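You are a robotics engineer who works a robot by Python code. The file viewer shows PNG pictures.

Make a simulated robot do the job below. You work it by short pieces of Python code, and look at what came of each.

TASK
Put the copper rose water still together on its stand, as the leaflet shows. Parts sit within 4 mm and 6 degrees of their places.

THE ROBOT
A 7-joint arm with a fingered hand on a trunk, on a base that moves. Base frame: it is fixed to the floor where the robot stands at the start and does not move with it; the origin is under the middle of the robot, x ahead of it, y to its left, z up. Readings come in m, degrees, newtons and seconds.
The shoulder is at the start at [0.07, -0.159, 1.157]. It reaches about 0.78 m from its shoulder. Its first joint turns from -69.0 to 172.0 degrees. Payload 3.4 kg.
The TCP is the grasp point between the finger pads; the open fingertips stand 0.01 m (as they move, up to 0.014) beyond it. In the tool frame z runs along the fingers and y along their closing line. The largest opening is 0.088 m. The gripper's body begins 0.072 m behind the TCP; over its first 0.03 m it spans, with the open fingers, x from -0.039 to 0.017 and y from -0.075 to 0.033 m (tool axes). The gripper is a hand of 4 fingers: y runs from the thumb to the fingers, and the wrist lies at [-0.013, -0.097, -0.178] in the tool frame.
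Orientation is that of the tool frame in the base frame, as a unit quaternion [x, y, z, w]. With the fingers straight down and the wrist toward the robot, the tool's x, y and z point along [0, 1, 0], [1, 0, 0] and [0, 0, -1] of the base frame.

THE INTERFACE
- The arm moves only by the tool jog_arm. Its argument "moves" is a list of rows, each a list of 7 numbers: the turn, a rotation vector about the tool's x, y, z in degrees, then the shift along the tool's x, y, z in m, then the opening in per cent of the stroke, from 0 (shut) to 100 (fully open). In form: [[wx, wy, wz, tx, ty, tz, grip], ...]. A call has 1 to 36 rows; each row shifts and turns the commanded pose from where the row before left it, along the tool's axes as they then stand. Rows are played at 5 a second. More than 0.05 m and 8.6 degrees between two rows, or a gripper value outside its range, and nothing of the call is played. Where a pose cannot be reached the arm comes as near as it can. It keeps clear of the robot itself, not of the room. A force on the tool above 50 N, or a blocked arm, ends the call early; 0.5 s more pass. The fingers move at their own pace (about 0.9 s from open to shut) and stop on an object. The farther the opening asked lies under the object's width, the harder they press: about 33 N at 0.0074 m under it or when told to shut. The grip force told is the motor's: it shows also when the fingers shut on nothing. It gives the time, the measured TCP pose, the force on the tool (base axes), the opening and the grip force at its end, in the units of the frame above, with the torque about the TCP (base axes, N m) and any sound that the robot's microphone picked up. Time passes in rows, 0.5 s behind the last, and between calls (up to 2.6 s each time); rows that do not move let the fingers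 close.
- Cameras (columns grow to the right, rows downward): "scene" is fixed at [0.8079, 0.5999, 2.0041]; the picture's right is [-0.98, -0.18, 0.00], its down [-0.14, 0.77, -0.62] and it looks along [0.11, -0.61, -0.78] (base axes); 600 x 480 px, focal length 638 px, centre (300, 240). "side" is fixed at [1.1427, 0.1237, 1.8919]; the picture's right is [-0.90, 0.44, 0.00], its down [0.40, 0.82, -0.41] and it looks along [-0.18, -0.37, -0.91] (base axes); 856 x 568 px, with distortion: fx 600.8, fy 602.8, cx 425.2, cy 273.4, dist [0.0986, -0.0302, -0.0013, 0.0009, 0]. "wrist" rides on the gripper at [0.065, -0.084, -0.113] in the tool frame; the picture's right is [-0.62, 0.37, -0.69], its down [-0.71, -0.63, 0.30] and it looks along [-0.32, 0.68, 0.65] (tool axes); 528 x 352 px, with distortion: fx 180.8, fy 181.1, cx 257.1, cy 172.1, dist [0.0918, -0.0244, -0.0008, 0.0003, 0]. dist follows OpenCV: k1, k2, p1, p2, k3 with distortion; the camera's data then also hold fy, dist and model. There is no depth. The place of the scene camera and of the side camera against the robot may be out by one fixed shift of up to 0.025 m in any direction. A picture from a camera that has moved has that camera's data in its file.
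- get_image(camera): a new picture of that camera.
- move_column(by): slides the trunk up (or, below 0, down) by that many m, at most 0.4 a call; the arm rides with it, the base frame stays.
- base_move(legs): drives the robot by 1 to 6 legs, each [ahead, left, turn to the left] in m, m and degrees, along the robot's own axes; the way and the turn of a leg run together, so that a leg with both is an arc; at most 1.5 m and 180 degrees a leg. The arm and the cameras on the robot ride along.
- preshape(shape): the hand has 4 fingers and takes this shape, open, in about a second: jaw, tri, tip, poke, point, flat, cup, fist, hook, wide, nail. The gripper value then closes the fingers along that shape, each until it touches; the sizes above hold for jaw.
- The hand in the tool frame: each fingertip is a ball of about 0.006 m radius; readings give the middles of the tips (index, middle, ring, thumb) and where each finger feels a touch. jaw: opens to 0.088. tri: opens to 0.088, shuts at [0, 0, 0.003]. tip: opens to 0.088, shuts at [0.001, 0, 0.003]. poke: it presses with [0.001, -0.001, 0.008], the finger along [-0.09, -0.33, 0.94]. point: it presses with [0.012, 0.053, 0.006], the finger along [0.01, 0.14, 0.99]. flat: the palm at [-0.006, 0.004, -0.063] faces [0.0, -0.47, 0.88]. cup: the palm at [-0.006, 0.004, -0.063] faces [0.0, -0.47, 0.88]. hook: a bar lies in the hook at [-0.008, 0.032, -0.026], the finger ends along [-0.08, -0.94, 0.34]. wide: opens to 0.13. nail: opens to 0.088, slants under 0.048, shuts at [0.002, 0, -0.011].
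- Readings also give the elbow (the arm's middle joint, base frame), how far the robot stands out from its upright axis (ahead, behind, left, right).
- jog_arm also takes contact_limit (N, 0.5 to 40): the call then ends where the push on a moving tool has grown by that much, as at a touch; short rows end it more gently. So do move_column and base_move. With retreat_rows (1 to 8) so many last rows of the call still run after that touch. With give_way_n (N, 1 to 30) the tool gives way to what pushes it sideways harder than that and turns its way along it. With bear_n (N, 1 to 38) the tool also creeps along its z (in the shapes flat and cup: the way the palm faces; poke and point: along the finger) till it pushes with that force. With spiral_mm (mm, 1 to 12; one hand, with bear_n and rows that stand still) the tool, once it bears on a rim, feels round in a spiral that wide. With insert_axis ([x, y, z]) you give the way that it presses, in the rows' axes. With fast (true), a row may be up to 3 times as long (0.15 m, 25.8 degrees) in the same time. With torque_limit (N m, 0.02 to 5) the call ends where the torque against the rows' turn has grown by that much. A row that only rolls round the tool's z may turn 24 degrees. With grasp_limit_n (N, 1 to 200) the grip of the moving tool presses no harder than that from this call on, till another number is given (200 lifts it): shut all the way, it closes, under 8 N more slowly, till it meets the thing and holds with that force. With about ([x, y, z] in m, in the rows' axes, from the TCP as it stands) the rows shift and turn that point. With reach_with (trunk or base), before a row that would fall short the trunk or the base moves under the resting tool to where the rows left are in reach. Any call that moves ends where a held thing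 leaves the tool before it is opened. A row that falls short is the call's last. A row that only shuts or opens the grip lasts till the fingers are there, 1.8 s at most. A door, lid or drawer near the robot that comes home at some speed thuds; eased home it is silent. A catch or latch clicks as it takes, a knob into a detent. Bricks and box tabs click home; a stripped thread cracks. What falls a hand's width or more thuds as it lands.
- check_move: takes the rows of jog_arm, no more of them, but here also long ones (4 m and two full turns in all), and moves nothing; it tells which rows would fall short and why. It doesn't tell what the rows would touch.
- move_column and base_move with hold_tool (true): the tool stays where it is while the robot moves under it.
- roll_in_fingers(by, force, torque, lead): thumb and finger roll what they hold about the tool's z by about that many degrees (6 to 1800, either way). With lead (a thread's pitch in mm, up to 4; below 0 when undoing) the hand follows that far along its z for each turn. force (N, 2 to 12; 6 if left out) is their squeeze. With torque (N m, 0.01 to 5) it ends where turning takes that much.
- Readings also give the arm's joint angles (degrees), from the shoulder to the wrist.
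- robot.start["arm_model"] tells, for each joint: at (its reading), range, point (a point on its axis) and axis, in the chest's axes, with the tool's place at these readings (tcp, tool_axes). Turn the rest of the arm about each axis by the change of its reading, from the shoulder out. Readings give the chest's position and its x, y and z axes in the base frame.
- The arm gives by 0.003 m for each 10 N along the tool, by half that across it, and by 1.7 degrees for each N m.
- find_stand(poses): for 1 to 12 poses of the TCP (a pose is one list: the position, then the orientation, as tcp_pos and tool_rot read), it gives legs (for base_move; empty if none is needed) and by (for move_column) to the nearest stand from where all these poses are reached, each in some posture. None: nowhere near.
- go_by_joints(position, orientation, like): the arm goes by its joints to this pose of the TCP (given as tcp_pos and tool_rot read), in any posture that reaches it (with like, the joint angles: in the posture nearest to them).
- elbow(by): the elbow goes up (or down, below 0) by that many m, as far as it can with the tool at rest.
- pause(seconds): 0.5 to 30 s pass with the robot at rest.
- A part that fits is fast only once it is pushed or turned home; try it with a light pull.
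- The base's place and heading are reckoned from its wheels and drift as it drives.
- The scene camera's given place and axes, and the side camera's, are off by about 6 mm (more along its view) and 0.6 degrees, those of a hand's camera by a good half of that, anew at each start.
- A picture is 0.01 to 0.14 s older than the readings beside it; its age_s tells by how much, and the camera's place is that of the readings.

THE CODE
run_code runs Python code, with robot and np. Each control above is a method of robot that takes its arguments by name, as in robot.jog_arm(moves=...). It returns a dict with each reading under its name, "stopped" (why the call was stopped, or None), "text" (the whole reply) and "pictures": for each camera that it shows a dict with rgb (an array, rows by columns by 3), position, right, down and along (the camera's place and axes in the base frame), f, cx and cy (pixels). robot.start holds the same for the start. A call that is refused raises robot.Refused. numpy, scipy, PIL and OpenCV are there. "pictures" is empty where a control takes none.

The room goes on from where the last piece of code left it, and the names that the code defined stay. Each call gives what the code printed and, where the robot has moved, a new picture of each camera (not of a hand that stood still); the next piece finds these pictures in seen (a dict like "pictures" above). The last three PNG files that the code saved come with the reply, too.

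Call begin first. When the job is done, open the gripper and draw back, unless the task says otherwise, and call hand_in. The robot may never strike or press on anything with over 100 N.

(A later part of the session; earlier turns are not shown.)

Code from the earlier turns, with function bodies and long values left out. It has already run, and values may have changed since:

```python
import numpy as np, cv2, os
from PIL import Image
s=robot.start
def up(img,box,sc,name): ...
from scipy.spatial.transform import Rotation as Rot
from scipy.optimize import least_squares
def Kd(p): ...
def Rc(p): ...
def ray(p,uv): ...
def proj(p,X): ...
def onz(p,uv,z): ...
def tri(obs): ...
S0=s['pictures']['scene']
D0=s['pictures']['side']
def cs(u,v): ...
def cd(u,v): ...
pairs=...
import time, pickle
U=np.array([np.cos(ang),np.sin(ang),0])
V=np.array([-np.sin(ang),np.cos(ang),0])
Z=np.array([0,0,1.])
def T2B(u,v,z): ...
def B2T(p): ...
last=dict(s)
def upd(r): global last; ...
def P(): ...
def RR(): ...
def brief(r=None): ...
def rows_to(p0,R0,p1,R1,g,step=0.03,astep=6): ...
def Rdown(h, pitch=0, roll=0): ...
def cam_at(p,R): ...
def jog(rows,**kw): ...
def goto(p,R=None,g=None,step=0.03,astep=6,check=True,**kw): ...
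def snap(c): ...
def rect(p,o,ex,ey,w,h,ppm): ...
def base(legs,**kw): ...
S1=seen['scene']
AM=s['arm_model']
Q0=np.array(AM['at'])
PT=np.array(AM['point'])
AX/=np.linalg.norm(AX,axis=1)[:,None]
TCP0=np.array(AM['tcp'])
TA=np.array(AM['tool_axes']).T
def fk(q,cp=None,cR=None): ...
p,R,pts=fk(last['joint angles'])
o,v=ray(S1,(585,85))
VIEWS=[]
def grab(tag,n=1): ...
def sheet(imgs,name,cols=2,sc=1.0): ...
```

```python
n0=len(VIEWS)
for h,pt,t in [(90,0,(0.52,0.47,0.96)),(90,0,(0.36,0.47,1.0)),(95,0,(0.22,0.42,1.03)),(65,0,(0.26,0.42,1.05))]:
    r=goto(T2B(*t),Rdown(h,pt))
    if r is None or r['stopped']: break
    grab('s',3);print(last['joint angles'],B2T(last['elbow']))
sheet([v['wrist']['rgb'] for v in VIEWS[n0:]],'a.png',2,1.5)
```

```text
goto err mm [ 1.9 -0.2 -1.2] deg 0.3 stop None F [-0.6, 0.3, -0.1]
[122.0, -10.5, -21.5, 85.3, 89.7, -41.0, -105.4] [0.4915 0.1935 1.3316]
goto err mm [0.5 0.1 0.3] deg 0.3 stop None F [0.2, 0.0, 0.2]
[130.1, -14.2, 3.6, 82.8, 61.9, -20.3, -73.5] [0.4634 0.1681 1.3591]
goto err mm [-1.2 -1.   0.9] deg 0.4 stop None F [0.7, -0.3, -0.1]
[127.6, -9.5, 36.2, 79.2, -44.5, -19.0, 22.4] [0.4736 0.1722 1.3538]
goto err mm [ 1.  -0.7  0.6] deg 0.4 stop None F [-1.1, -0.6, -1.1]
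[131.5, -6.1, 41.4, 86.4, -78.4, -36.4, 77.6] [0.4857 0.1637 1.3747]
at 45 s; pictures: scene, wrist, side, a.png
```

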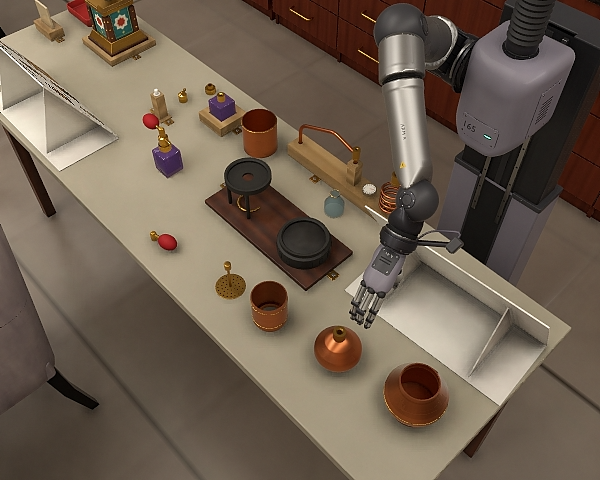

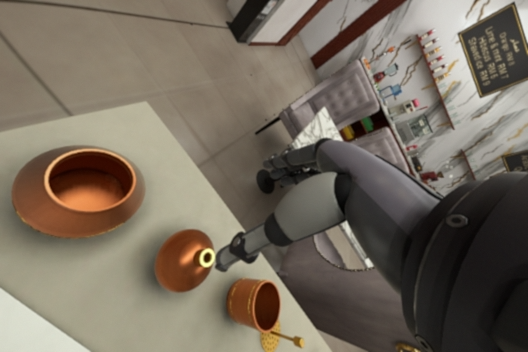

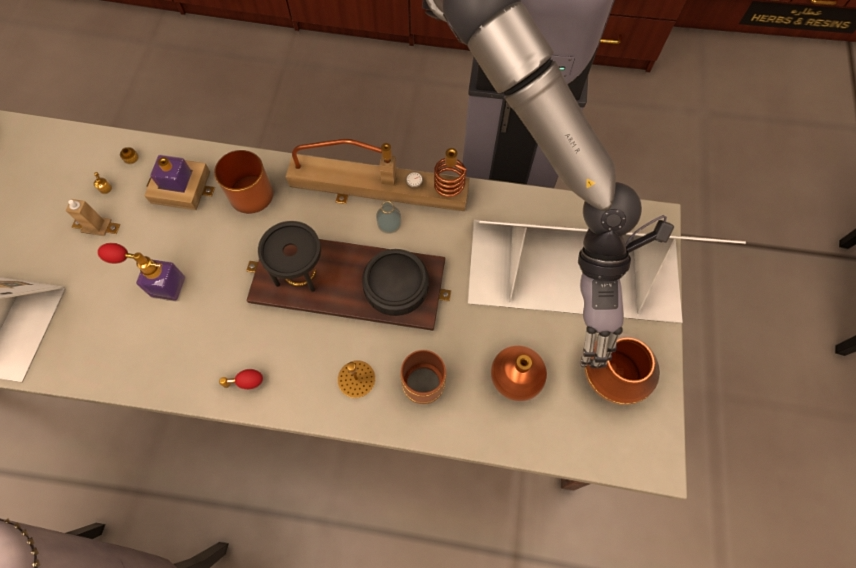

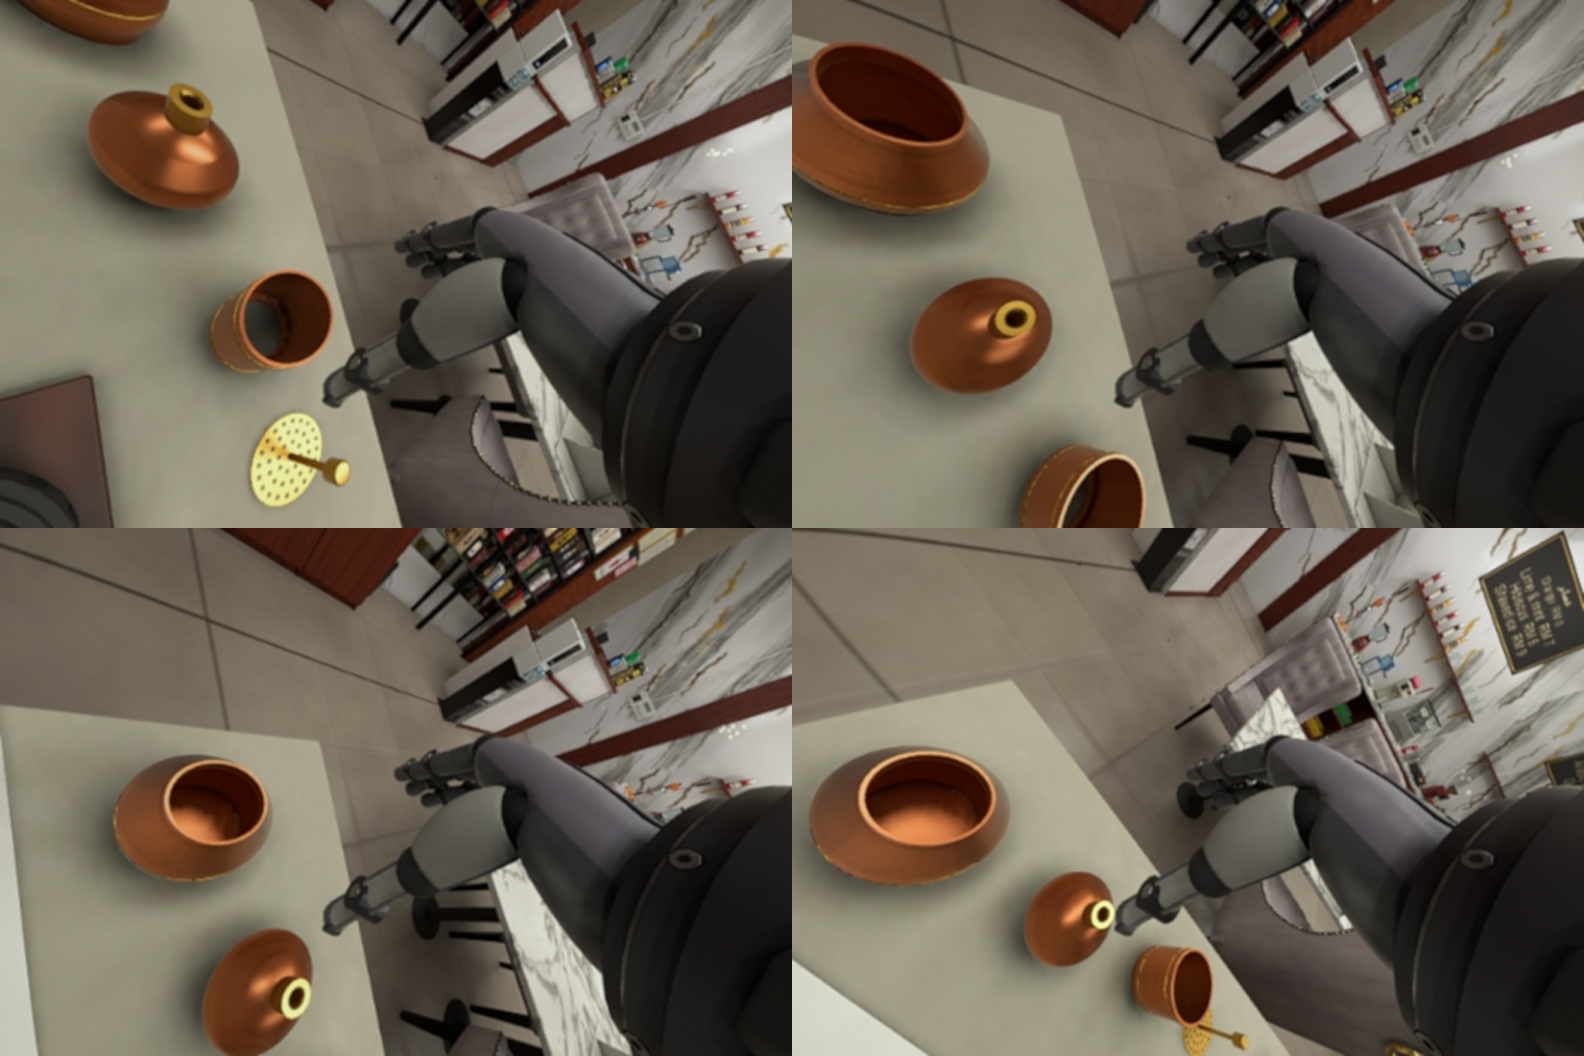

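```python
n0=len(VIEWS)
goto(T2B(0.55,0.42,1.06),Rdown(60,0))
for h,pt,t in [(40,0,(0.78,0.30,1.03)),(10,0,(0.92,0.20,1.0)),(0,0,(0.95,0.08,0.98)),(10,-15,(0.80,0.12,1.0))]:
    r=goto(T2B(*t),Rdown(h,pt))
    if r is None or r['stopped']: break
    grab('s',3);print(last['joint angles'],B2T(last['elbow']))
sheet([v['wrist']['rgb'] for v in VIEWS[n0:]],'a.png',2,1.5)
```

```text
goto err mm [-2.5  0.4  2.2] deg 0.5 stop None F [0.3, -0.2, 0.4]
goto err mm [ 1.1 -0.4 -1.8] deg 0.4 stop None F [0.3, -0.2, -0.2]
[164.0, 25.6, -36.0, 118.3, -93.4, 7.3, 66.1] [0.6765 0.0368 1.4393]
goto err mm [ 0.6  0.5 -2.1] deg 0.4 stop None F [0.4, -1.4, 0.6]
[151.1, 25.9, -58.3, 112.6, -69.2, 19.9, 63.7] [0.6787 0.0779 1.4079]
goto err mm [-1.2 -1.2  1.2] deg 0.5 stop None F [0.2, -0.3, 0.5]
[152.4, 33.0, -74.7, 116.6, -65.3, 30.2, 56.9] [0.7149 0.0547 1.3979]
goto err mm [-2.2  1.2  1. ] deg 0.4 stop None F [0.1, 0.2, 0.3]
[153.5, 10.6, -62.0, 135.7, -87.3, 22.5, 80.1] [0.6111 0.0781 1.4415]
at 58 s; pictures: scene, wrist, side, a.png
```

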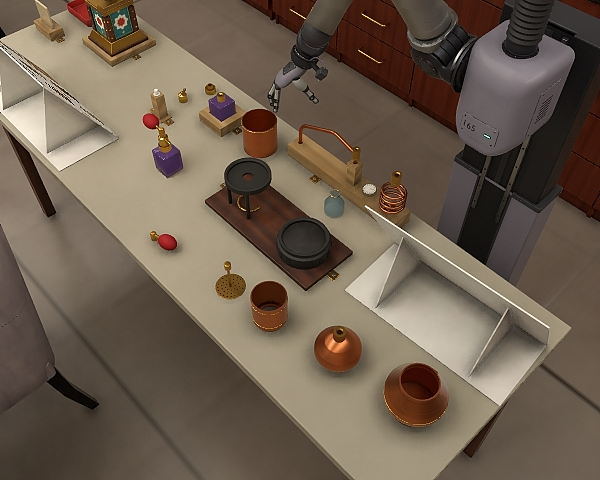

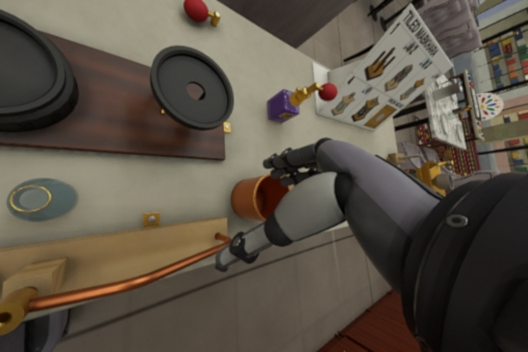

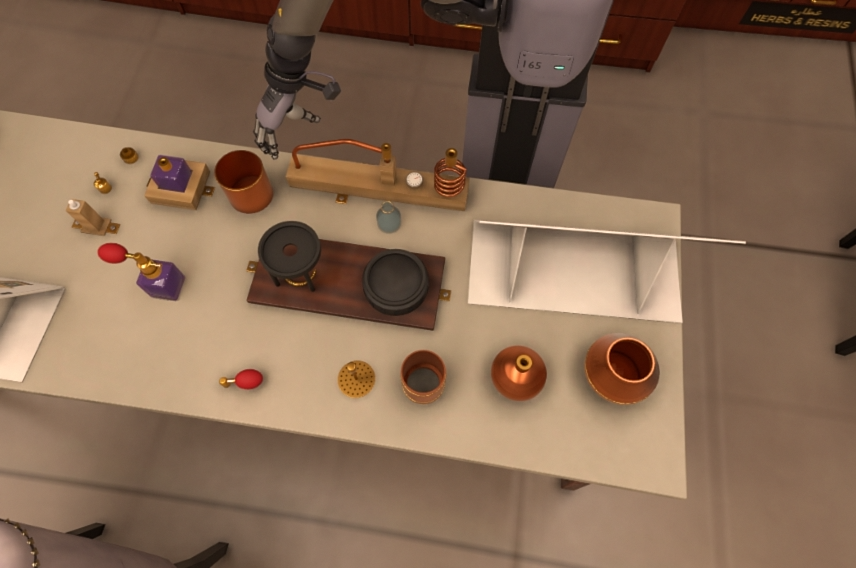

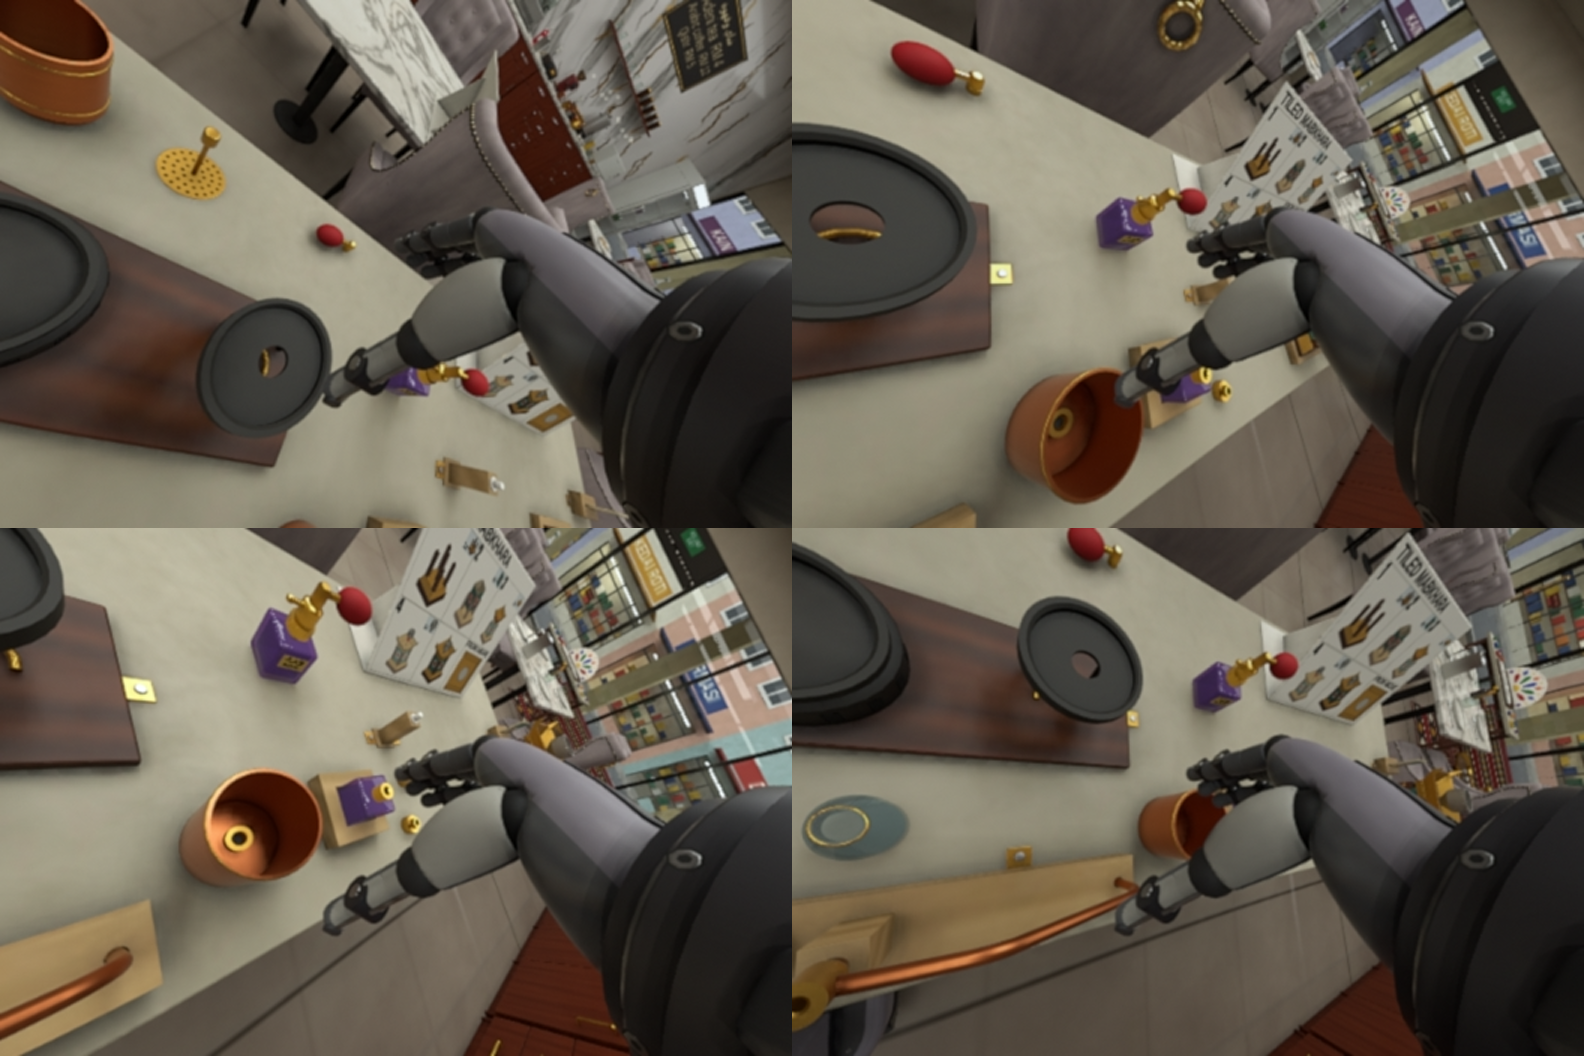

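```python
def sh(k,u,v):
    j=k%4; return ((u-792*(j%2)+.5)/1.5-.5,(v-528*(j//2)+.5)/1.5-.5)
raw={0:dict(c2=(130,241),scr=(22,284),knob=(315,241),sc=(286,259),th=(326,461)),
1:dict(c2=(964,189),scr=(848,225),knob=(1157,202),sc=(1119,228),th=(1194,439)),
2:dict(knob=(212,592),sc=(190,651),th=(262,862),c4=(254,1003)),
3:dict(c2=(807,833),knob=(1110,858),sc=(1066,871)),
4:dict(c2=(92,377),knob=(341,472),sc=(287,459),helm=(190,101)),
5:dict(helm=(1015,318),tc=(1060,115)),6:dict(helm=(296,998),tc=(319,741)),7:dict(helm=(1102,914),tc=(1012,680)),
8:dict(knob=(212,133),sc=(191,173),th=(273,361),c4=(272,464)),
9:dict(c1=(987,205),c4=(990,347),scl=(1002,273),boss=(1060,422),th=(848,222)),
10:dict(c1=(105,607),c4=(140,763),scl=(141,688),boss=(239,838),rc=(149,901)),
11:dict(c4=(1129,766),scl=(1132,718),th=(1086,664),scrack=(1019,856),rc=(1132,856))}
OBS=[(k,n,sh(k,*uv)) for k,d in raw.items() for n,uv in d.items()]
nm={'c1':'board c1','c2':'board c2','c3':'board c3','scr':'screw r','scrack':'screw rack','th':'tripod hole','knob':'sieve knob','sc':'sieve c','helm':'helm top','scp':'screw purple','therm':'therm','coil':'coil top','pipe':'pipe top','foot':'pipe foot','leaf':'leaf top','leaf2':'leaf top2','tc1':'table c','leafb':'leaf base'}
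for n,k in nm.items():
    OBS+= [('scene',n,pairs[k][0]),('side',n,pairs[k][1])]
OBS+=[('side','scl',cd(185,468)),('side','tc',(685.5,497))]
def corr(p,x):
    R=Rc(p);M=R@Rot.from_rotvec(x[:3]).as_matrix();c=dict(p)
    c.update(position=np.array(p['position'])+R@x[3:6],right=M[:,0],down=M[:,1],along=M[:,2]);return c
def getc(k,cal):
    if k=='scene': return corr(S0,cal[6:12])
    if k=='side': return corr(D0,cal[12:18])
    return corr(VIEWS[k]['wrist'],cal[:6])
names=sorted({n for _,n,_ in OBS})
X0=[tri([(getc(k,np.zeros(18)),uv) for k,m,uv in OBS if m==n])[0] for n in names]
def res(x):
    cal=x[:18];X=x[18:].reshape(-1,3);cs_={k:getc(k,cal) for k in {o[0] for o in OBS}}
    r=[proj(cs_[k],X[names.index(n)])[0]-uv for k,n,uv in OBS]
    pr=np.r_[cal[:3]/0.007,cal[3:6]/0.004,cal[6:9]/0.03,cal[9:12]/0.04,cal[12:15]/0.03,cal[15:18]/0.04]*0.5
    return np.r_[np.ravel(r),pr]
sol=least_squares(res,np.r_[np.zeros(18),np.ravel(X0)],loss='soft_l1',f_scale=0.7,x_scale=0.01)
CAL=sol.x[:18].copy();LM=dict(zip(names,sol.x[18:].reshape(-1,3)))
print(np.degrees(CAL.reshape(3,6)[:,:3]),CAL.reshape(3,6)[:,3:]*1000)
rr=res(sol.x)[:-18].reshape(-1,2);print('rms',np.sqrt((rr**2).mean()))
for o,e in zip(OBS,rr):
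    if np.linalg.norm(e)>1: print(o[:2],e)
for n in names: print(n,B2T(LM[n]))
```

```text
[[-0.1698  0.1233  0.1704]
 [ 0.0476 -0.7468 -0.754 ]
 [-0.3363 -0.6408 -0.1793]] [[  0.5307   0.3663  -6.8825]
 [  0.9755 -12.5891   8.6059]
 [ -3.5956 -18.1039  -3.7866]]
rms 0.40433901879411543
(1, 'knob') [ 0.1529 -1.6789]
(1, 'th') [-0.2167 -1.0369]
(8, 'sc') [0.679  1.0272]
(8, 'c4') [0.4443 0.9158]
(9, 'c4') [-1.4366 -0.2263]
('scene', 'c2') [-0.7952  1.1878]
('side', 'c2') [-0.5068  0.8707]
boss [0.9468 0.1174 0.7799]
c1 [0.8853 0.3648 0.7745]
c2 [0.5069 0.3651 0.7723]
c3 [0.5071 0.2064 0.7746]
c4 [0.8856 0.2071 0.7714]
coil [0.5195 0.0569 0.9291]
foot [0.8513 0.0565 0.8034]
helm [0.3354 0.4327 0.8745]
knob [0.6369 0.4837 0.8538]
leaf [0.4478 0.2534 1.0264]
leaf2 [0.0297 0.2298 1.0313]
leafb [0.4454 0.2959 0.765 ]
pipe [0.6495 0.0554 0.919 ]
rc [0.87   0.0841 0.8072]
sc [0.6373 0.4821 0.7664]
scl [0.8986 0.2858 0.7687]
scp [1.0412 0.1253 0.7671]
scr [0.4935 0.2854 0.7668]
scrack [0.752  0.0969 0.766 ]
tc [0.0295 0.5928 0.7665]
tc1 [ 0.027  -0.0013  0.7608]
th [0.7963 0.2849 0.8743]
therm [0.5959 0.0566 0.8175]
at 58 s; pictures: none, as the robot has not moved
```

```python
def C(d,c):
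    p=d[c]
    if c=='wrist': return corr(p,CAL[:6])
    q=corr(S0 if c=='scene' else D0,CAL[6:12] if c=='scene' else CAL[12:18]);q['rgb']=p['rgb'];return q
def circ(c,r,n=90,ax=Z):
    ax=np.array(ax,float);a=np.cross(ax,V if abs(ax@V)<.9 else U);a/=np.linalg.norm(a);b=np.cross(ax,a)
    t=np.linspace(0,2*np.pi,n,endpoint=False);return np.array(c)+r*(np.cos(t)[:,None]*a+np.sin(t)[:,None]*b)
def vcam(p,X,half,size=400,upv=Z):
    # virtual pinhole at the same place that looks straight at X, upright; half = half field in m at X
    o=np.array(p['position']);a=np.array(X)-o;dist=np.linalg.norm(a);a/=dist
    r=np.cross(a,upv)
    if np.linalg.norm(r)<1e-3: r=np.cross(a,V)
    r/=np.linalg.norm(r);d=np.cross(a,r);f=size/2*dist/half
    img=rect(p,o+a*dist-half*r-half*d,r,d,2*half+1e-9,2*half+1e-9,size/(2*half))
    return dict(position=o,right=r,down=d,along=a,f=f,cx=size/2,cy=size/2,rgb=np.ascontiguousarray(img))
def draw(vc,curves=(),pts=(),balls=(),gain=1.0):
    im=np.clip(255*(vc['rgb']/255.)**(1/gain),0,255).astype(np.uint8).copy()
    cols=[(0,255,0),(0,255,255),(255,0,255),(255,255,0),(80,120,255)]
    for i,cv in enumerate(curves):
        for u,v in proj(vc,cv):
            if abs(u)<5e3 and abs(v)<5e3: cv2.circle(im,(int(round(u*16)),int(round(v*16))),10,cols[i%5],-1,cv2.LINE_AA,4)
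    for X in pts:
        u,v=proj(vc,X)[0];cv2.drawMarker(im,(int(round(u)),int(round(v))),(0,255,0),cv2.MARKER_CROSS,9,1)
    for X,r in balls:
        u,v=proj(vc,X)[0];rp=r*vc['f']/np.linalg.norm(X-vc['position'])
        cv2.circle(im,(int(u*16),int(v*16)),int(rp*16),(0,255,0),1,cv2.LINE_AA,4)
    return im
def tipsB(d): return d['p']+d['tips']@d['R'].T
ims=[]
for k,c in [(0,'wrist'),(0,'side'),(3,'side'),(9,'side'),(7,'side'),(3,'scene'),(9,'scene'),(6,'scene')]:
    d=VIEWS[k];vc=vcam(C(d,c),d['p'],0.07);ims.append(draw(vc,balls=[(t,0.006) for t in tipsB(d)],gain=1.3))
sheet(ims,'a.png',4)
```

```text
at 58 s; pictures: a.png
```

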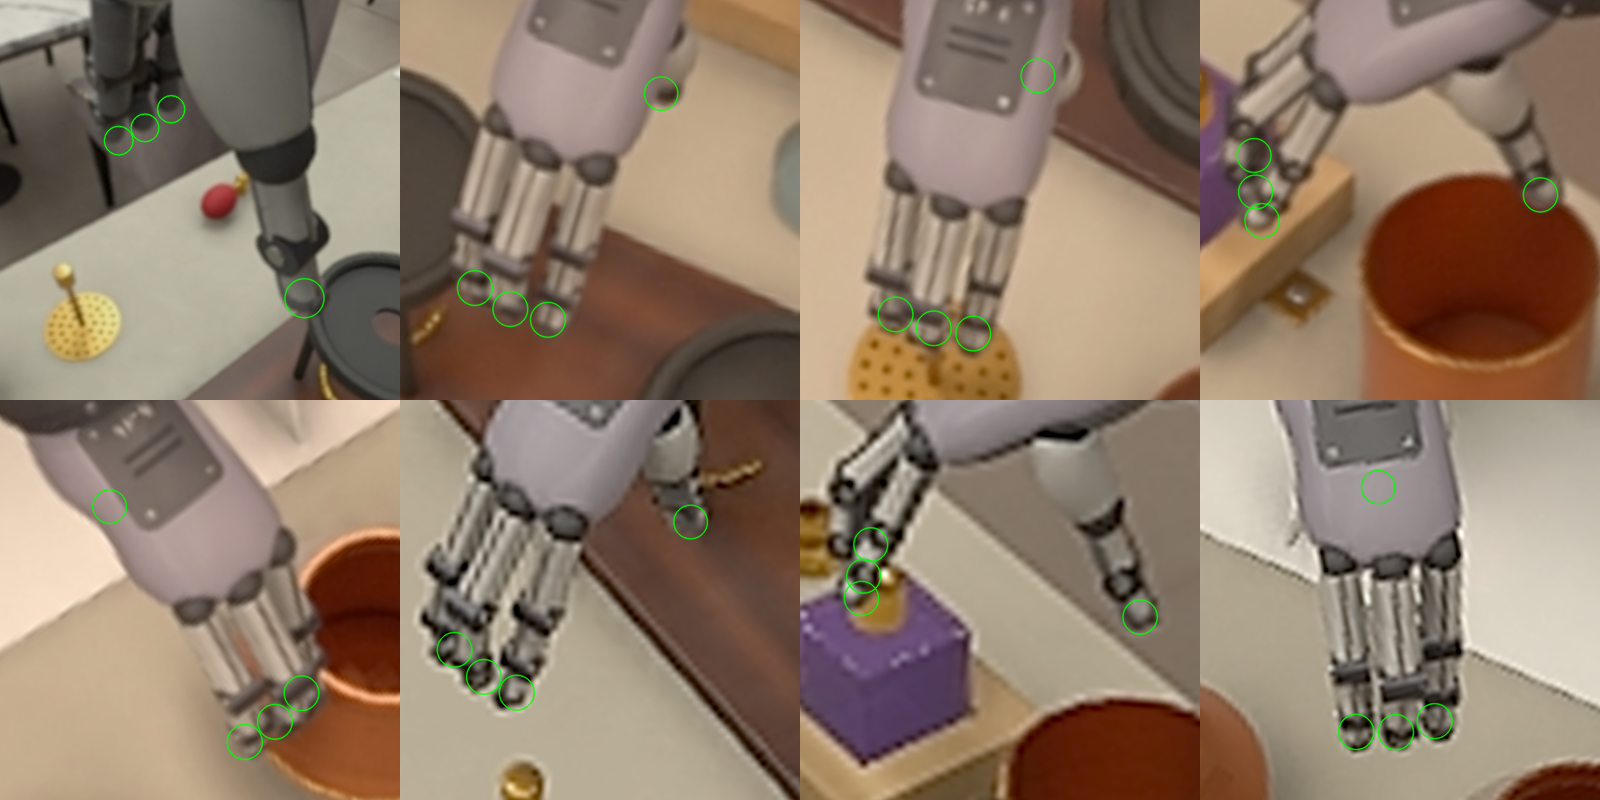

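```python
from scipy.ndimage import map_coordinates, gaussian_filter1d
HANDM=np.zeros((352,528),np.uint8)
cv2.fillPoly(HANDM,[np.array([(208,272),(212,245),(235,226),(262,215),(272,190),(258,170),(260,152),(320,132),(360,140),(440,185),(470,170),(528,165),(528,352),(408,352),(395,300),(345,230),(290,250),(245,270),(225,276)])],1)
def edge_pts(p,Cw,Nw,srch,mask=None,mode='edge',thr=3.0):
    # Cw: 3D curve points; Nw: 3D outward dirs. returns pixel hits
    uv=proj(p,Cw);tg=proj(p,np.roll(Cw,-1,0))-proj(p,np.roll(Cw,1,0));tg/=np.linalg.norm(tg,axis=1)[:,None]+1e-12
    nn=np.c_[-tg[:,1],tg[:,0]];o=proj(p,Cw+1e-3*Nw)-uv;nn*=np.sign((nn*o).sum(1))[:,None]
    H,W=p['rgb'].shape[:2];img=np.sqrt(p['rgb'].astype(np.float32)/255)*255
    ts=np.arange(-srch-2,srch+2.01,0.1);out=[]
    front=((Cw-p['position'])@Rc(p));ok0=(front[:,2]>0)&((front[:,0]**2+front[:,1]**2)/front[:,2]**2<2.9)
    for i in range(len(Cw)):
        if not ok0[i]: continue
        q=uv[i]+ts[:,None]*nn[i]
        if q.min()<1 or q[:,0].max()>W-2 or q[:,1].max()>H-2: continue
        if mask is not None and mask[int(uv[i,1]),int(uv[i,0])]: continue
        pr=np.array([map_coordinates(img[...,c],[q[:,1],q[:,0]],order=1) for c in range(3)])
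        if mode=='edge': g=np.linalg.norm(gaussian_filter1d(pr,6,axis=1,order=1),axis=0)*10
        elif mode=='up': g=gaussian_filter1d(pr.mean(0),6,order=1)*17
        elif mode=='down': g=-gaussian_filter1d(pr.mean(0),6,order=1)*17
        elif mode=='ridge': g=-gaussian_filter1d(pr.mean(0),9,order=2)*170
        gi=g[20:-20];j=int(np.argmax(gi))
        if j in(0,len(gi)-1) or gi[j]<thr: continue
        out.append((i,*(uv[i]+ts[20+j]*nn[i]),*nn[i],gi[j]))
    return np.array(out).reshape(-1,6)
def cres(p,c,r,e,n):
    Cw=circ(c,r,n)[e[:,0].astype(int)];return ((proj(p,Cw)-e[:,1:3])*e[:,3:5]).sum(1)
def fitcirc(cams,c,r,mode='edge',srch=(4,2.5,1.5),n=72,fixz=False,fixr=False,verbose=True,thr=3.0):
    c=np.array(c,float)
    for s_ in srch:
        E=[edge_pts(p,circ(c,r,n),(circ(c,r,n)-c)/r,s_,HANDM if p['rgb'].shape[0]==352 else None,mode,thr) for p in cams]
        z0=c[2];r0=r
        f=lambda x:np.concatenate([cres(p,x[:3],x[3],e,n) for p,e in zip(cams,E) if len(e)]+[[(x[2]-z0)*(1e6 if fixz else 10),(x[3]-r0)*(1e6 if fixr else 10)]])
        so=least_squares(f,np.r_[c,r],loss='cauchy',f_scale=0.5,x_scale=0.001);c=so.x[:3];r=so.x[3]
    if verbose: print('T',B2T(c),'r %.4f'%r,'med|res| %.2f'%np.median(abs(so.fun)),[len(e) for e in E])
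    return c,r,E
FS=C(VIEWS[9],'side');FC=C(VIEWS[9],'scene')
def WV(*ks): return [C(VIEWS[k],'wrist') for k in ks]
def show(cams,X,half,curves=(),name='a.png',cols=4,size=400,gain=1.2,**kw):
    sheet([draw(vcam(p,X,half,size),curves,gain=gain,**kw) for p in cams],name,cols)
pc,e=tri([(FS,pairs['pot top'][1]),(FC,pairs['pot top'][0])]);print(B2T(pc))
potc,potr,_=fitcirc([FS,FC]+WV(5,6,7),pc,0.038,'ridge')
show([FS,FC]+WV(5,6,7),potc-0.03*Z,0.09,[circ(potc,potr)],cols=3,size=500)
bc,e=tri([(FS,pairs['burner'][1]),(FC,pairs['burner'][0])]);print(B2T(bc))
show([FS,FC]+WV(0,1,8,11),bc,0.09,[circ(bc,0.048)],'b.png',cols=3,size=500,gain=1.8)
```

```text
[0.1535 0.3958 0.8683]
T [0.1539 0.3968 0.8698] r 0.0382 med|res| 0.32 [72, 65, 66, 72, 72]
[0.5932 0.2882 0.8218]
at 58 s; pictures: a.png, b.png
```

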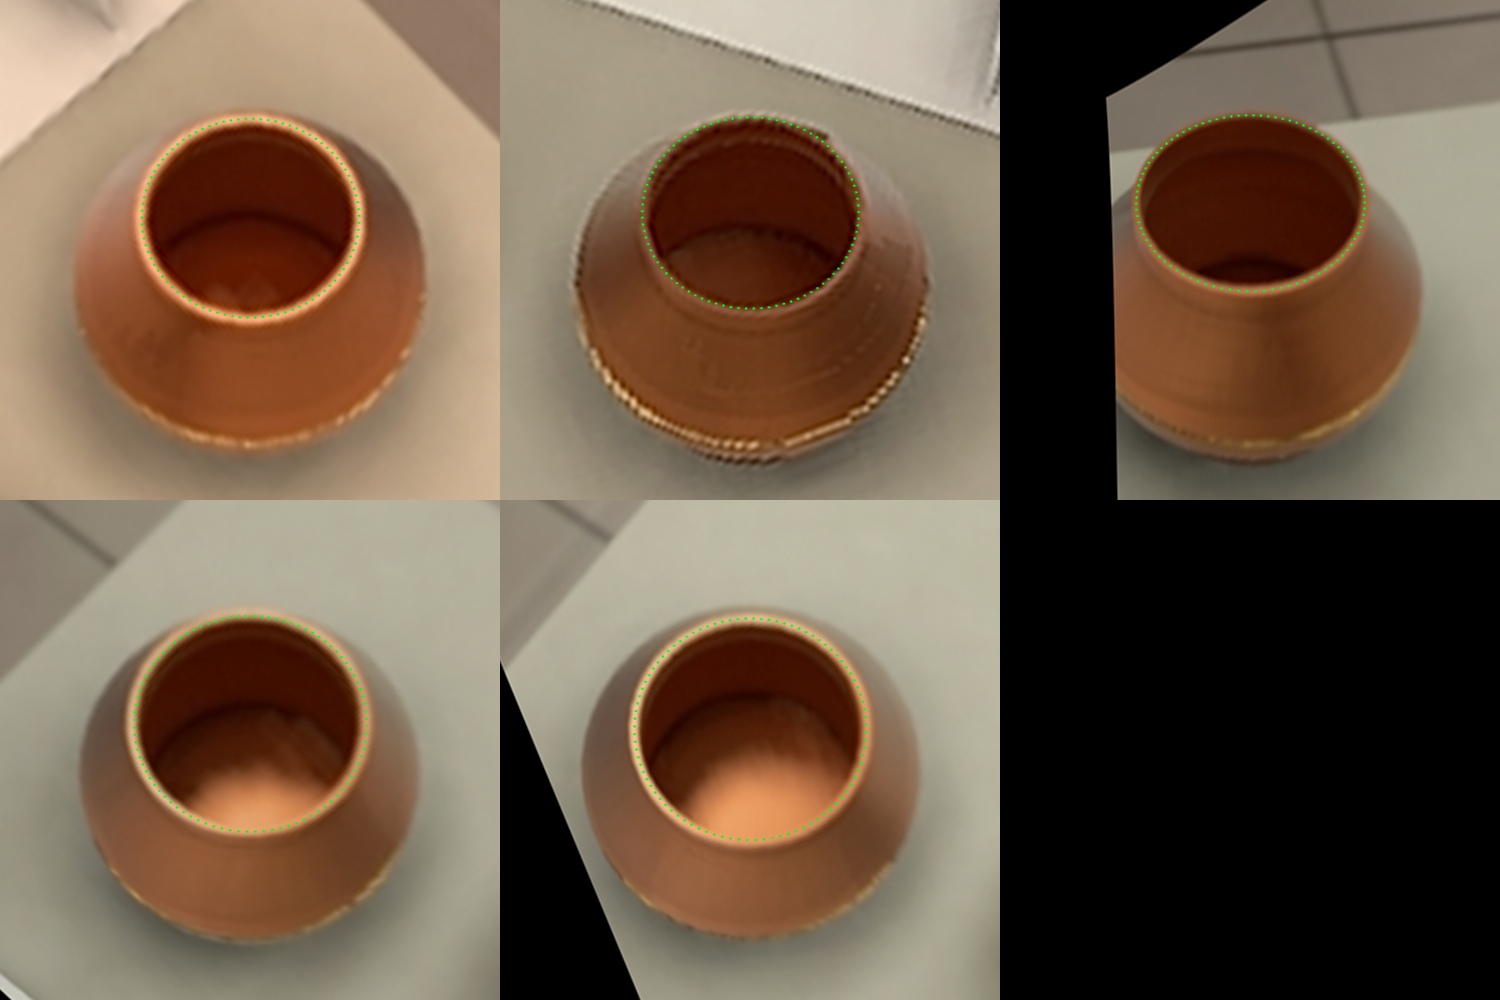

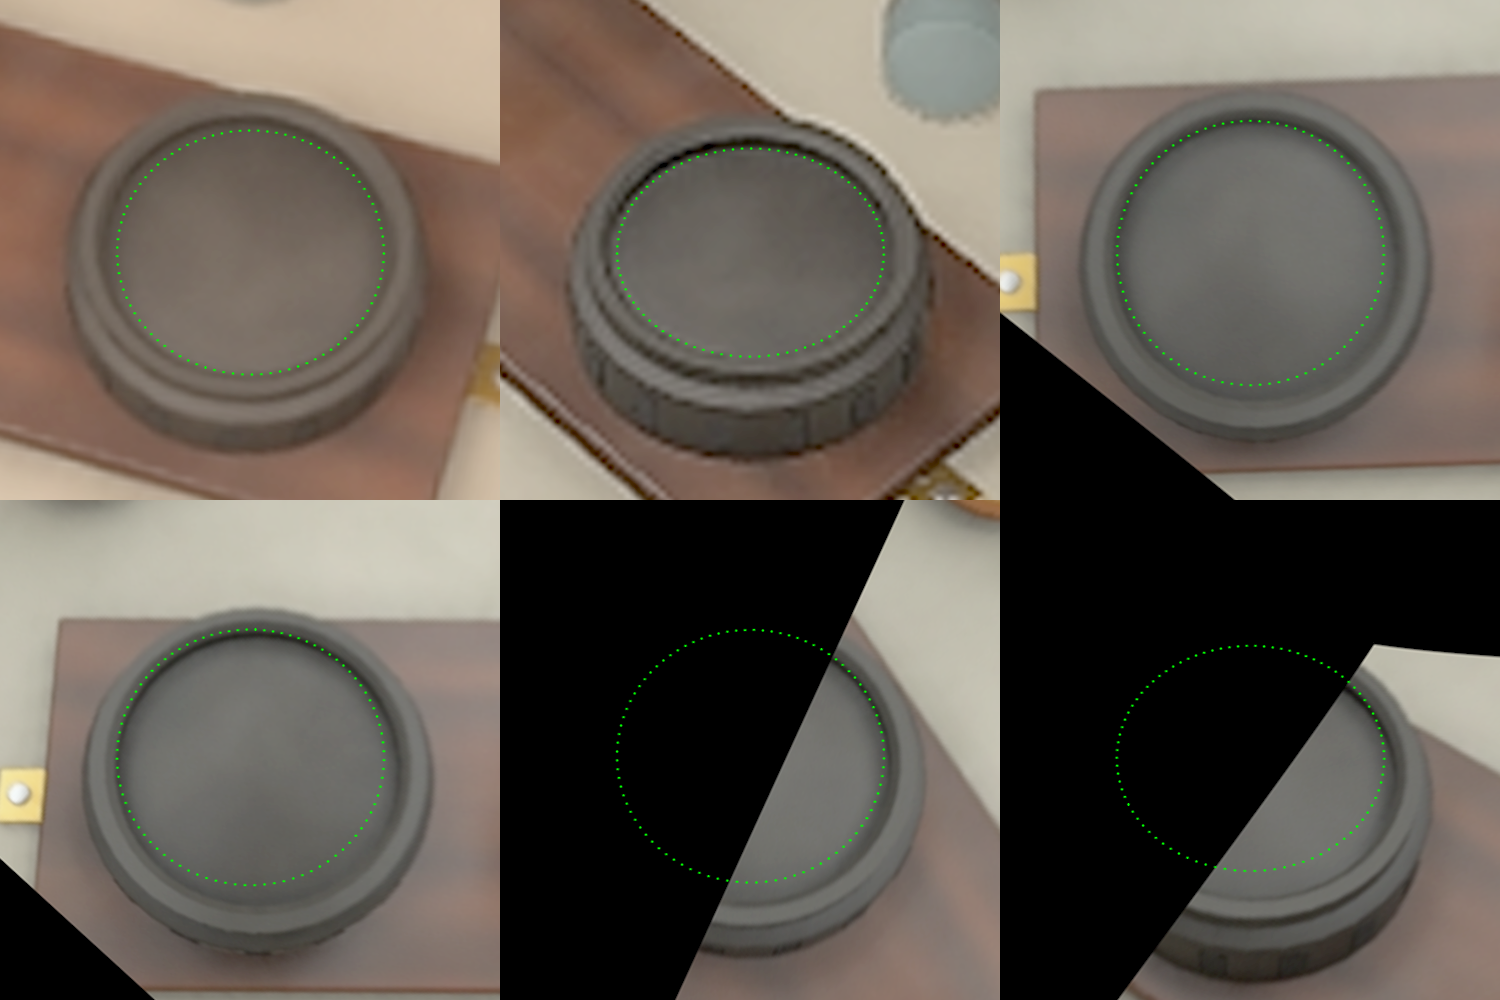

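```python
CIR={}
def addc(name,ks,c,r,mode,**kw):
    cams=[FS if k=='side' else FC if k=='scene' else C(VIEWS[k],'wrist') for k in ks]
    print(name,end=' ');c,r,E=fitcirc(cams,c,r,mode,**kw);CIR[name]=dict(c=c,r=r,ks=ks,E=E,mode=mode);return cams
ims=[]
def row(name,cams,half,dz=0,gain=1.4,extra=()):
    c=CIR[name];return [draw(vcam(p,c['c']-dz*Z,half,320),[circ(c['c'],c['r'],48)]+[circ(CIR[x]['c'],CIR[x]['r'],48) for x in extra],gain=gain) for p in cams[:5]]+[np.zeros((320,320,3),np.uint8)]*(5-len(cams))
cams=addc('pot',['side','scene',5,6,7],potc,0.0365,'up',srch=(2,1.5))
cams=addc('burn',['side','scene',0,1,11,8],T2B(0.595,0.286,0.822),0.054,'up',srch=(3,2,1.5),thr=1.5);ims+=row('burn',cams,0.075,gain=1.8)
cams=addc('thole',['side','scene',0,2,9,8,1,11],LM['th'],0.0125,'edge',srch=(2,1.5))
cams=addc('trip',['side','scene',0,2,9,8,1,11],LM['th']+0.007*Z,0.049,'up',srch=(3,2,1.5),thr=1.5);ims+=row('trip',cams,0.07,gain=1.8,extra=['thole'])
cc,e=tri([(FS,pairs['col top'][1]),(FC,pairs['col top'][0])])
cams=addc('col',['side','scene',1,3,4,0,5,7],cc,0.037,'up',srch=(3,2,1.5));ims+=row('col',cams,0.065,0.025)
cams=addc('helm',['side','scene',4,5,6,7],LM['helm'],0.0065,'up',srch=(2,1.5));ims+=row('helm',cams,0.065,0.03)
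cc,e=tri([(FS,pairs['bucket top'][1]),(FC,pairs['bucket top'][0])])
cams=addc('buck',['side','scene',9,10],cc,0.044,'up',srch=(3,2,1.5));ims+=row('buck',cams,0.07,0.03)
cams=addc('sieve',['side','scene',0,1,2,3,4,8],LM['sc'],0.034,'edge',srch=(3,2,1.5))
sheet(ims,'a.png',5)
```

```text
pot T [0.1538 0.3966 0.8697] r 0.0365 med|res| 0.21 [72, 70, 72, 67, 63]
burn T [0.5957 0.2855 0.8211] r 0.0548 med|res| 0.37 [55, 57, 71, 72, 30, 30]
thole T [0.7958 0.2848 0.8724] r 0.0126 med|res| 0.30 [69, 72, 72, 50, 55, 54, 60, 66]
trip T [0.7966 0.2847 0.8786] r 0.0511 med|res| 0.36 [72, 67, 40, 48, 39, 41, 42, 70]
col T [0.5089 0.4739 0.8561] r 0.0365 med|res| 0.43 [69, 67, 72, 72, 62, 72, 38, 72]
helm T [0.3354 0.4331 0.8757] r 0.0068 med|res| 0.26 [72, 52, 45, 72, 72, 64]
buck T [0.949  0.1158 0.8575] r 0.0468 med|res| 0.29 [68, 71, 40, 48]
sieve T [0.6373 0.484  0.7664] r 0.0356 med|res| 0.29 [58, 68, 69, 59, 65, 67, 71, 59]
at 58 s; pictures: a.png
```

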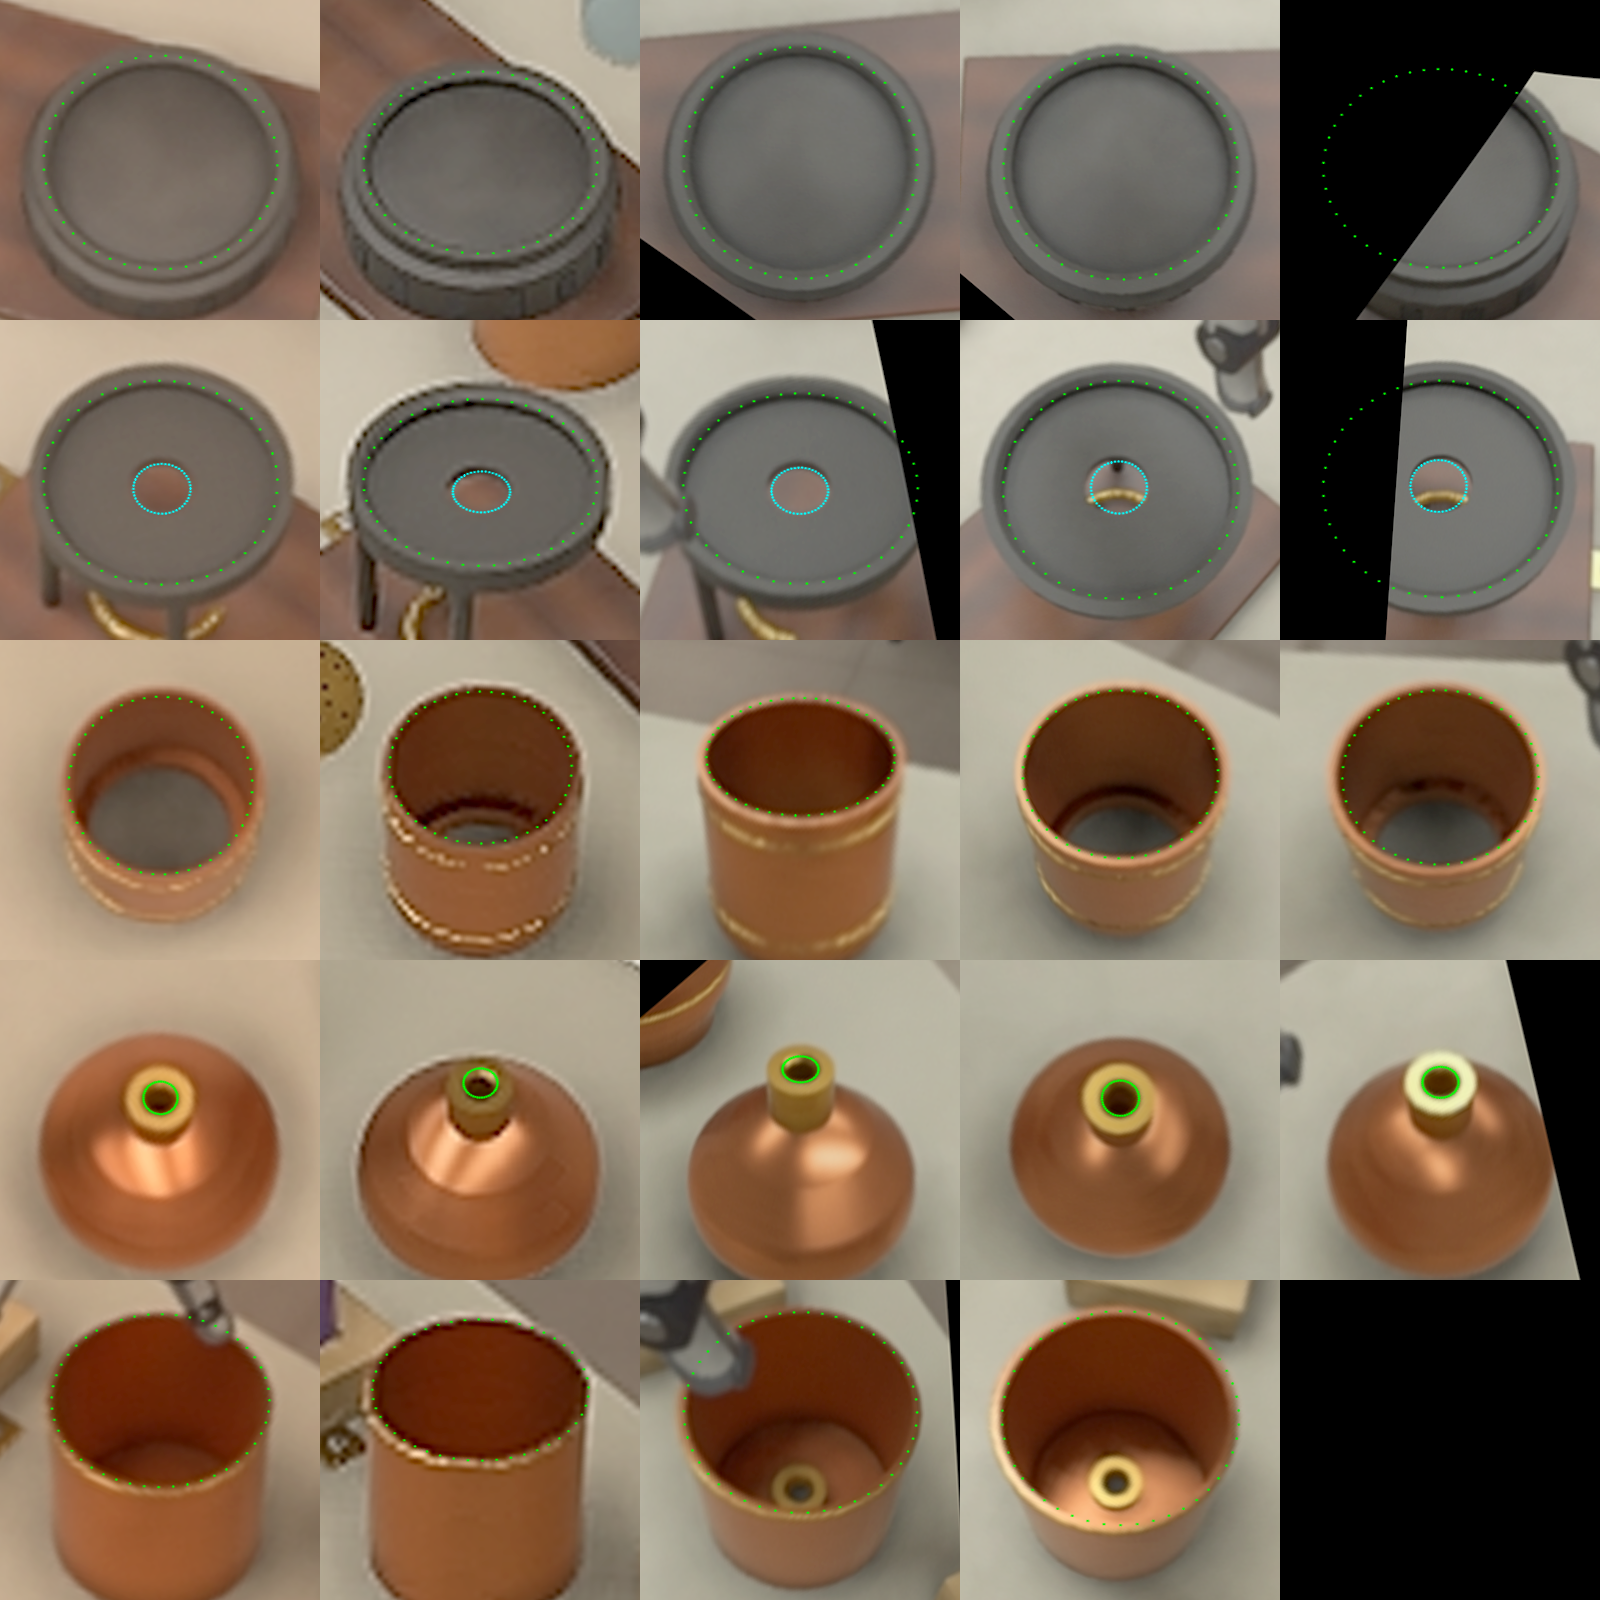

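```python
cn=[k for k in CIR if k!='buck']
def res2(x):
    cal=x[:18];X=x[18:18+3*len(names)].reshape(-1,3);Cc=x[18+3*len(names):-36].reshape(-1,4);dv=x[-36:].reshape(12,3)
    cs_={k:getc(k,cal) for k in list(range(12))+['side','scene']}
    for k in range(12): cs_[k]['position']=cs_[k]['position']+dv[k]
    r=[np.ravel([proj(cs_[k],X[names.index(n)])[0]-uv for k,n,uv in OBS])]
    for nme,cc in zip(cn,Cc):
        for k,e in zip(CIR[nme]['ks'],CIR[nme]['E']):
            if len(e): r.append(0.4*cres(cs_[k],cc[:3],cc[3],e,72))
    r.append(np.r_[cal[:3]/0.007,cal[3:6]/0.004,cal[6:9]/0.03,cal[9:12]/0.04,cal[12:15]/0.03,cal[15:18]/0.04]*0.4)
    r.append(dv.ravel()/0.0005*0.4)
    return np.concatenate(r)
x0=np.r_[CAL,np.ravel([LM[n] for n in names]),np.ravel([[*CIR[k]['c'],CIR[k]['r']] for k in cn]),np.zeros(36)]
t0=time.time();so=least_squares(res2,x0,loss='soft_l1',f_scale=0.4,x_scale=0.01,max_nfev=25);print(time.time()-t0)
x=so.x;print(np.degrees(x[:18].reshape(3,6)[:,:3]),x[:18].reshape(3,6)[:,3:]*1000);print((x[-36:].reshape(12,3)*1000).round(1).tolist())
CAL=x[:18].copy();LM=dict(zip(names,x[18:18+3*len(names)].reshape(-1,3)))
for k,cc in zip(cn,x[18+3*len(names):-36].reshape(-1,4)):
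    CIR[k]['c']=cc[:3];CIR[k]['r']=cc[3];print(k,B2T(cc[:3]),cc[3])
for n in names: print(n,B2T(LM[n]),end='; ')
FS=C(VIEWS[9],'side');FC=C(VIEWS[9],'scene')
potc=CIR['pot']['c']
show([FC]+WV(5,4),potc-0.04*Z,0.08,[circ(potc,0.040,40),circ(potc-0.012*Z,0.040,40),circ(potc-0.05*Z,0.065,40)],cols=3,size=520,gain=1.5)
```

```text
48.8905987739563
[[-0.0197  0.1713  0.2338]
 [-0.0559 -0.6203 -0.7286]
 [-0.4357 -0.4154 -0.1178]] [[ -2.1136   2.3646  -7.2651]
 [ -0.3605 -15.1683  13.7644]
 [ -7.0202 -21.2119  -0.0828]]
[[0.1, -0.2, -0.1], [0.1, 1.2, 0.4], [0.3, 0.5, -0.3], [-1.2, -0.4, 0.1], [0.3, -0.2, -0.5], [0.1, 0.0, 0.0], [-0.3, 0.2, -0.3], [0.0, -0.1, 0.4], [0.2, -0.5, -0.1], [-0.5, 0.3, 0.0], [0.1, -0.7, -0.1], [-0.0, 0.3, 0.4]]
pot [0.1537 0.3947 0.8675] 0.03661976581825327
burn [0.5944 0.2841 0.8207] 0.0543974550043731
thole [0.7936 0.2832 0.8724] 0.012614019636978264
trip [0.7943 0.2831 0.8786] 0.050855387100039055
col [0.5084 0.471  0.8556] 0.03654552938872292
helm [0.3357 0.4314 0.8729] 0.006699817279361382
sieve [0.6365 0.4814 0.7659] 0.03543521075934291
boss [0.9454 0.1166 0.7769]; c1 [0.8833 0.363  0.7742]; c2 [0.5068 0.3624 0.7737]; c3 [0.5058 0.2052 0.7744]; c4 [0.884  0.2062 0.7698]; coil [0.5183 0.0559 0.9283]; foot [0.8487 0.0552 0.8025]; helm [0.3356 0.4309 0.872 ]; knob [0.6362 0.4808 0.8531]; leaf [0.4476 0.2516 1.025 ]; leaf2 [0.0305 0.2294 1.0319]; leafb [0.4444 0.2945 0.765 ]; pipe [0.6479 0.0542 0.9178]; rc [0.8687 0.0832 0.8041]; sc [0.6364 0.4795 0.766 ]; scl [0.8965 0.2843 0.7686]; scp [1.038  0.1234 0.7659]; scr [0.4928 0.284  0.7666]; scrack [0.7495 0.0962 0.7662]; tc [0.0288 0.5914 0.7645]; tc1 [ 0.0267 -0.0001  0.763 ]; th [0.7941 0.2832 0.8744]; therm [0.5941 0.0558 0.8171];
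at 58 s; pictures: a.png
```

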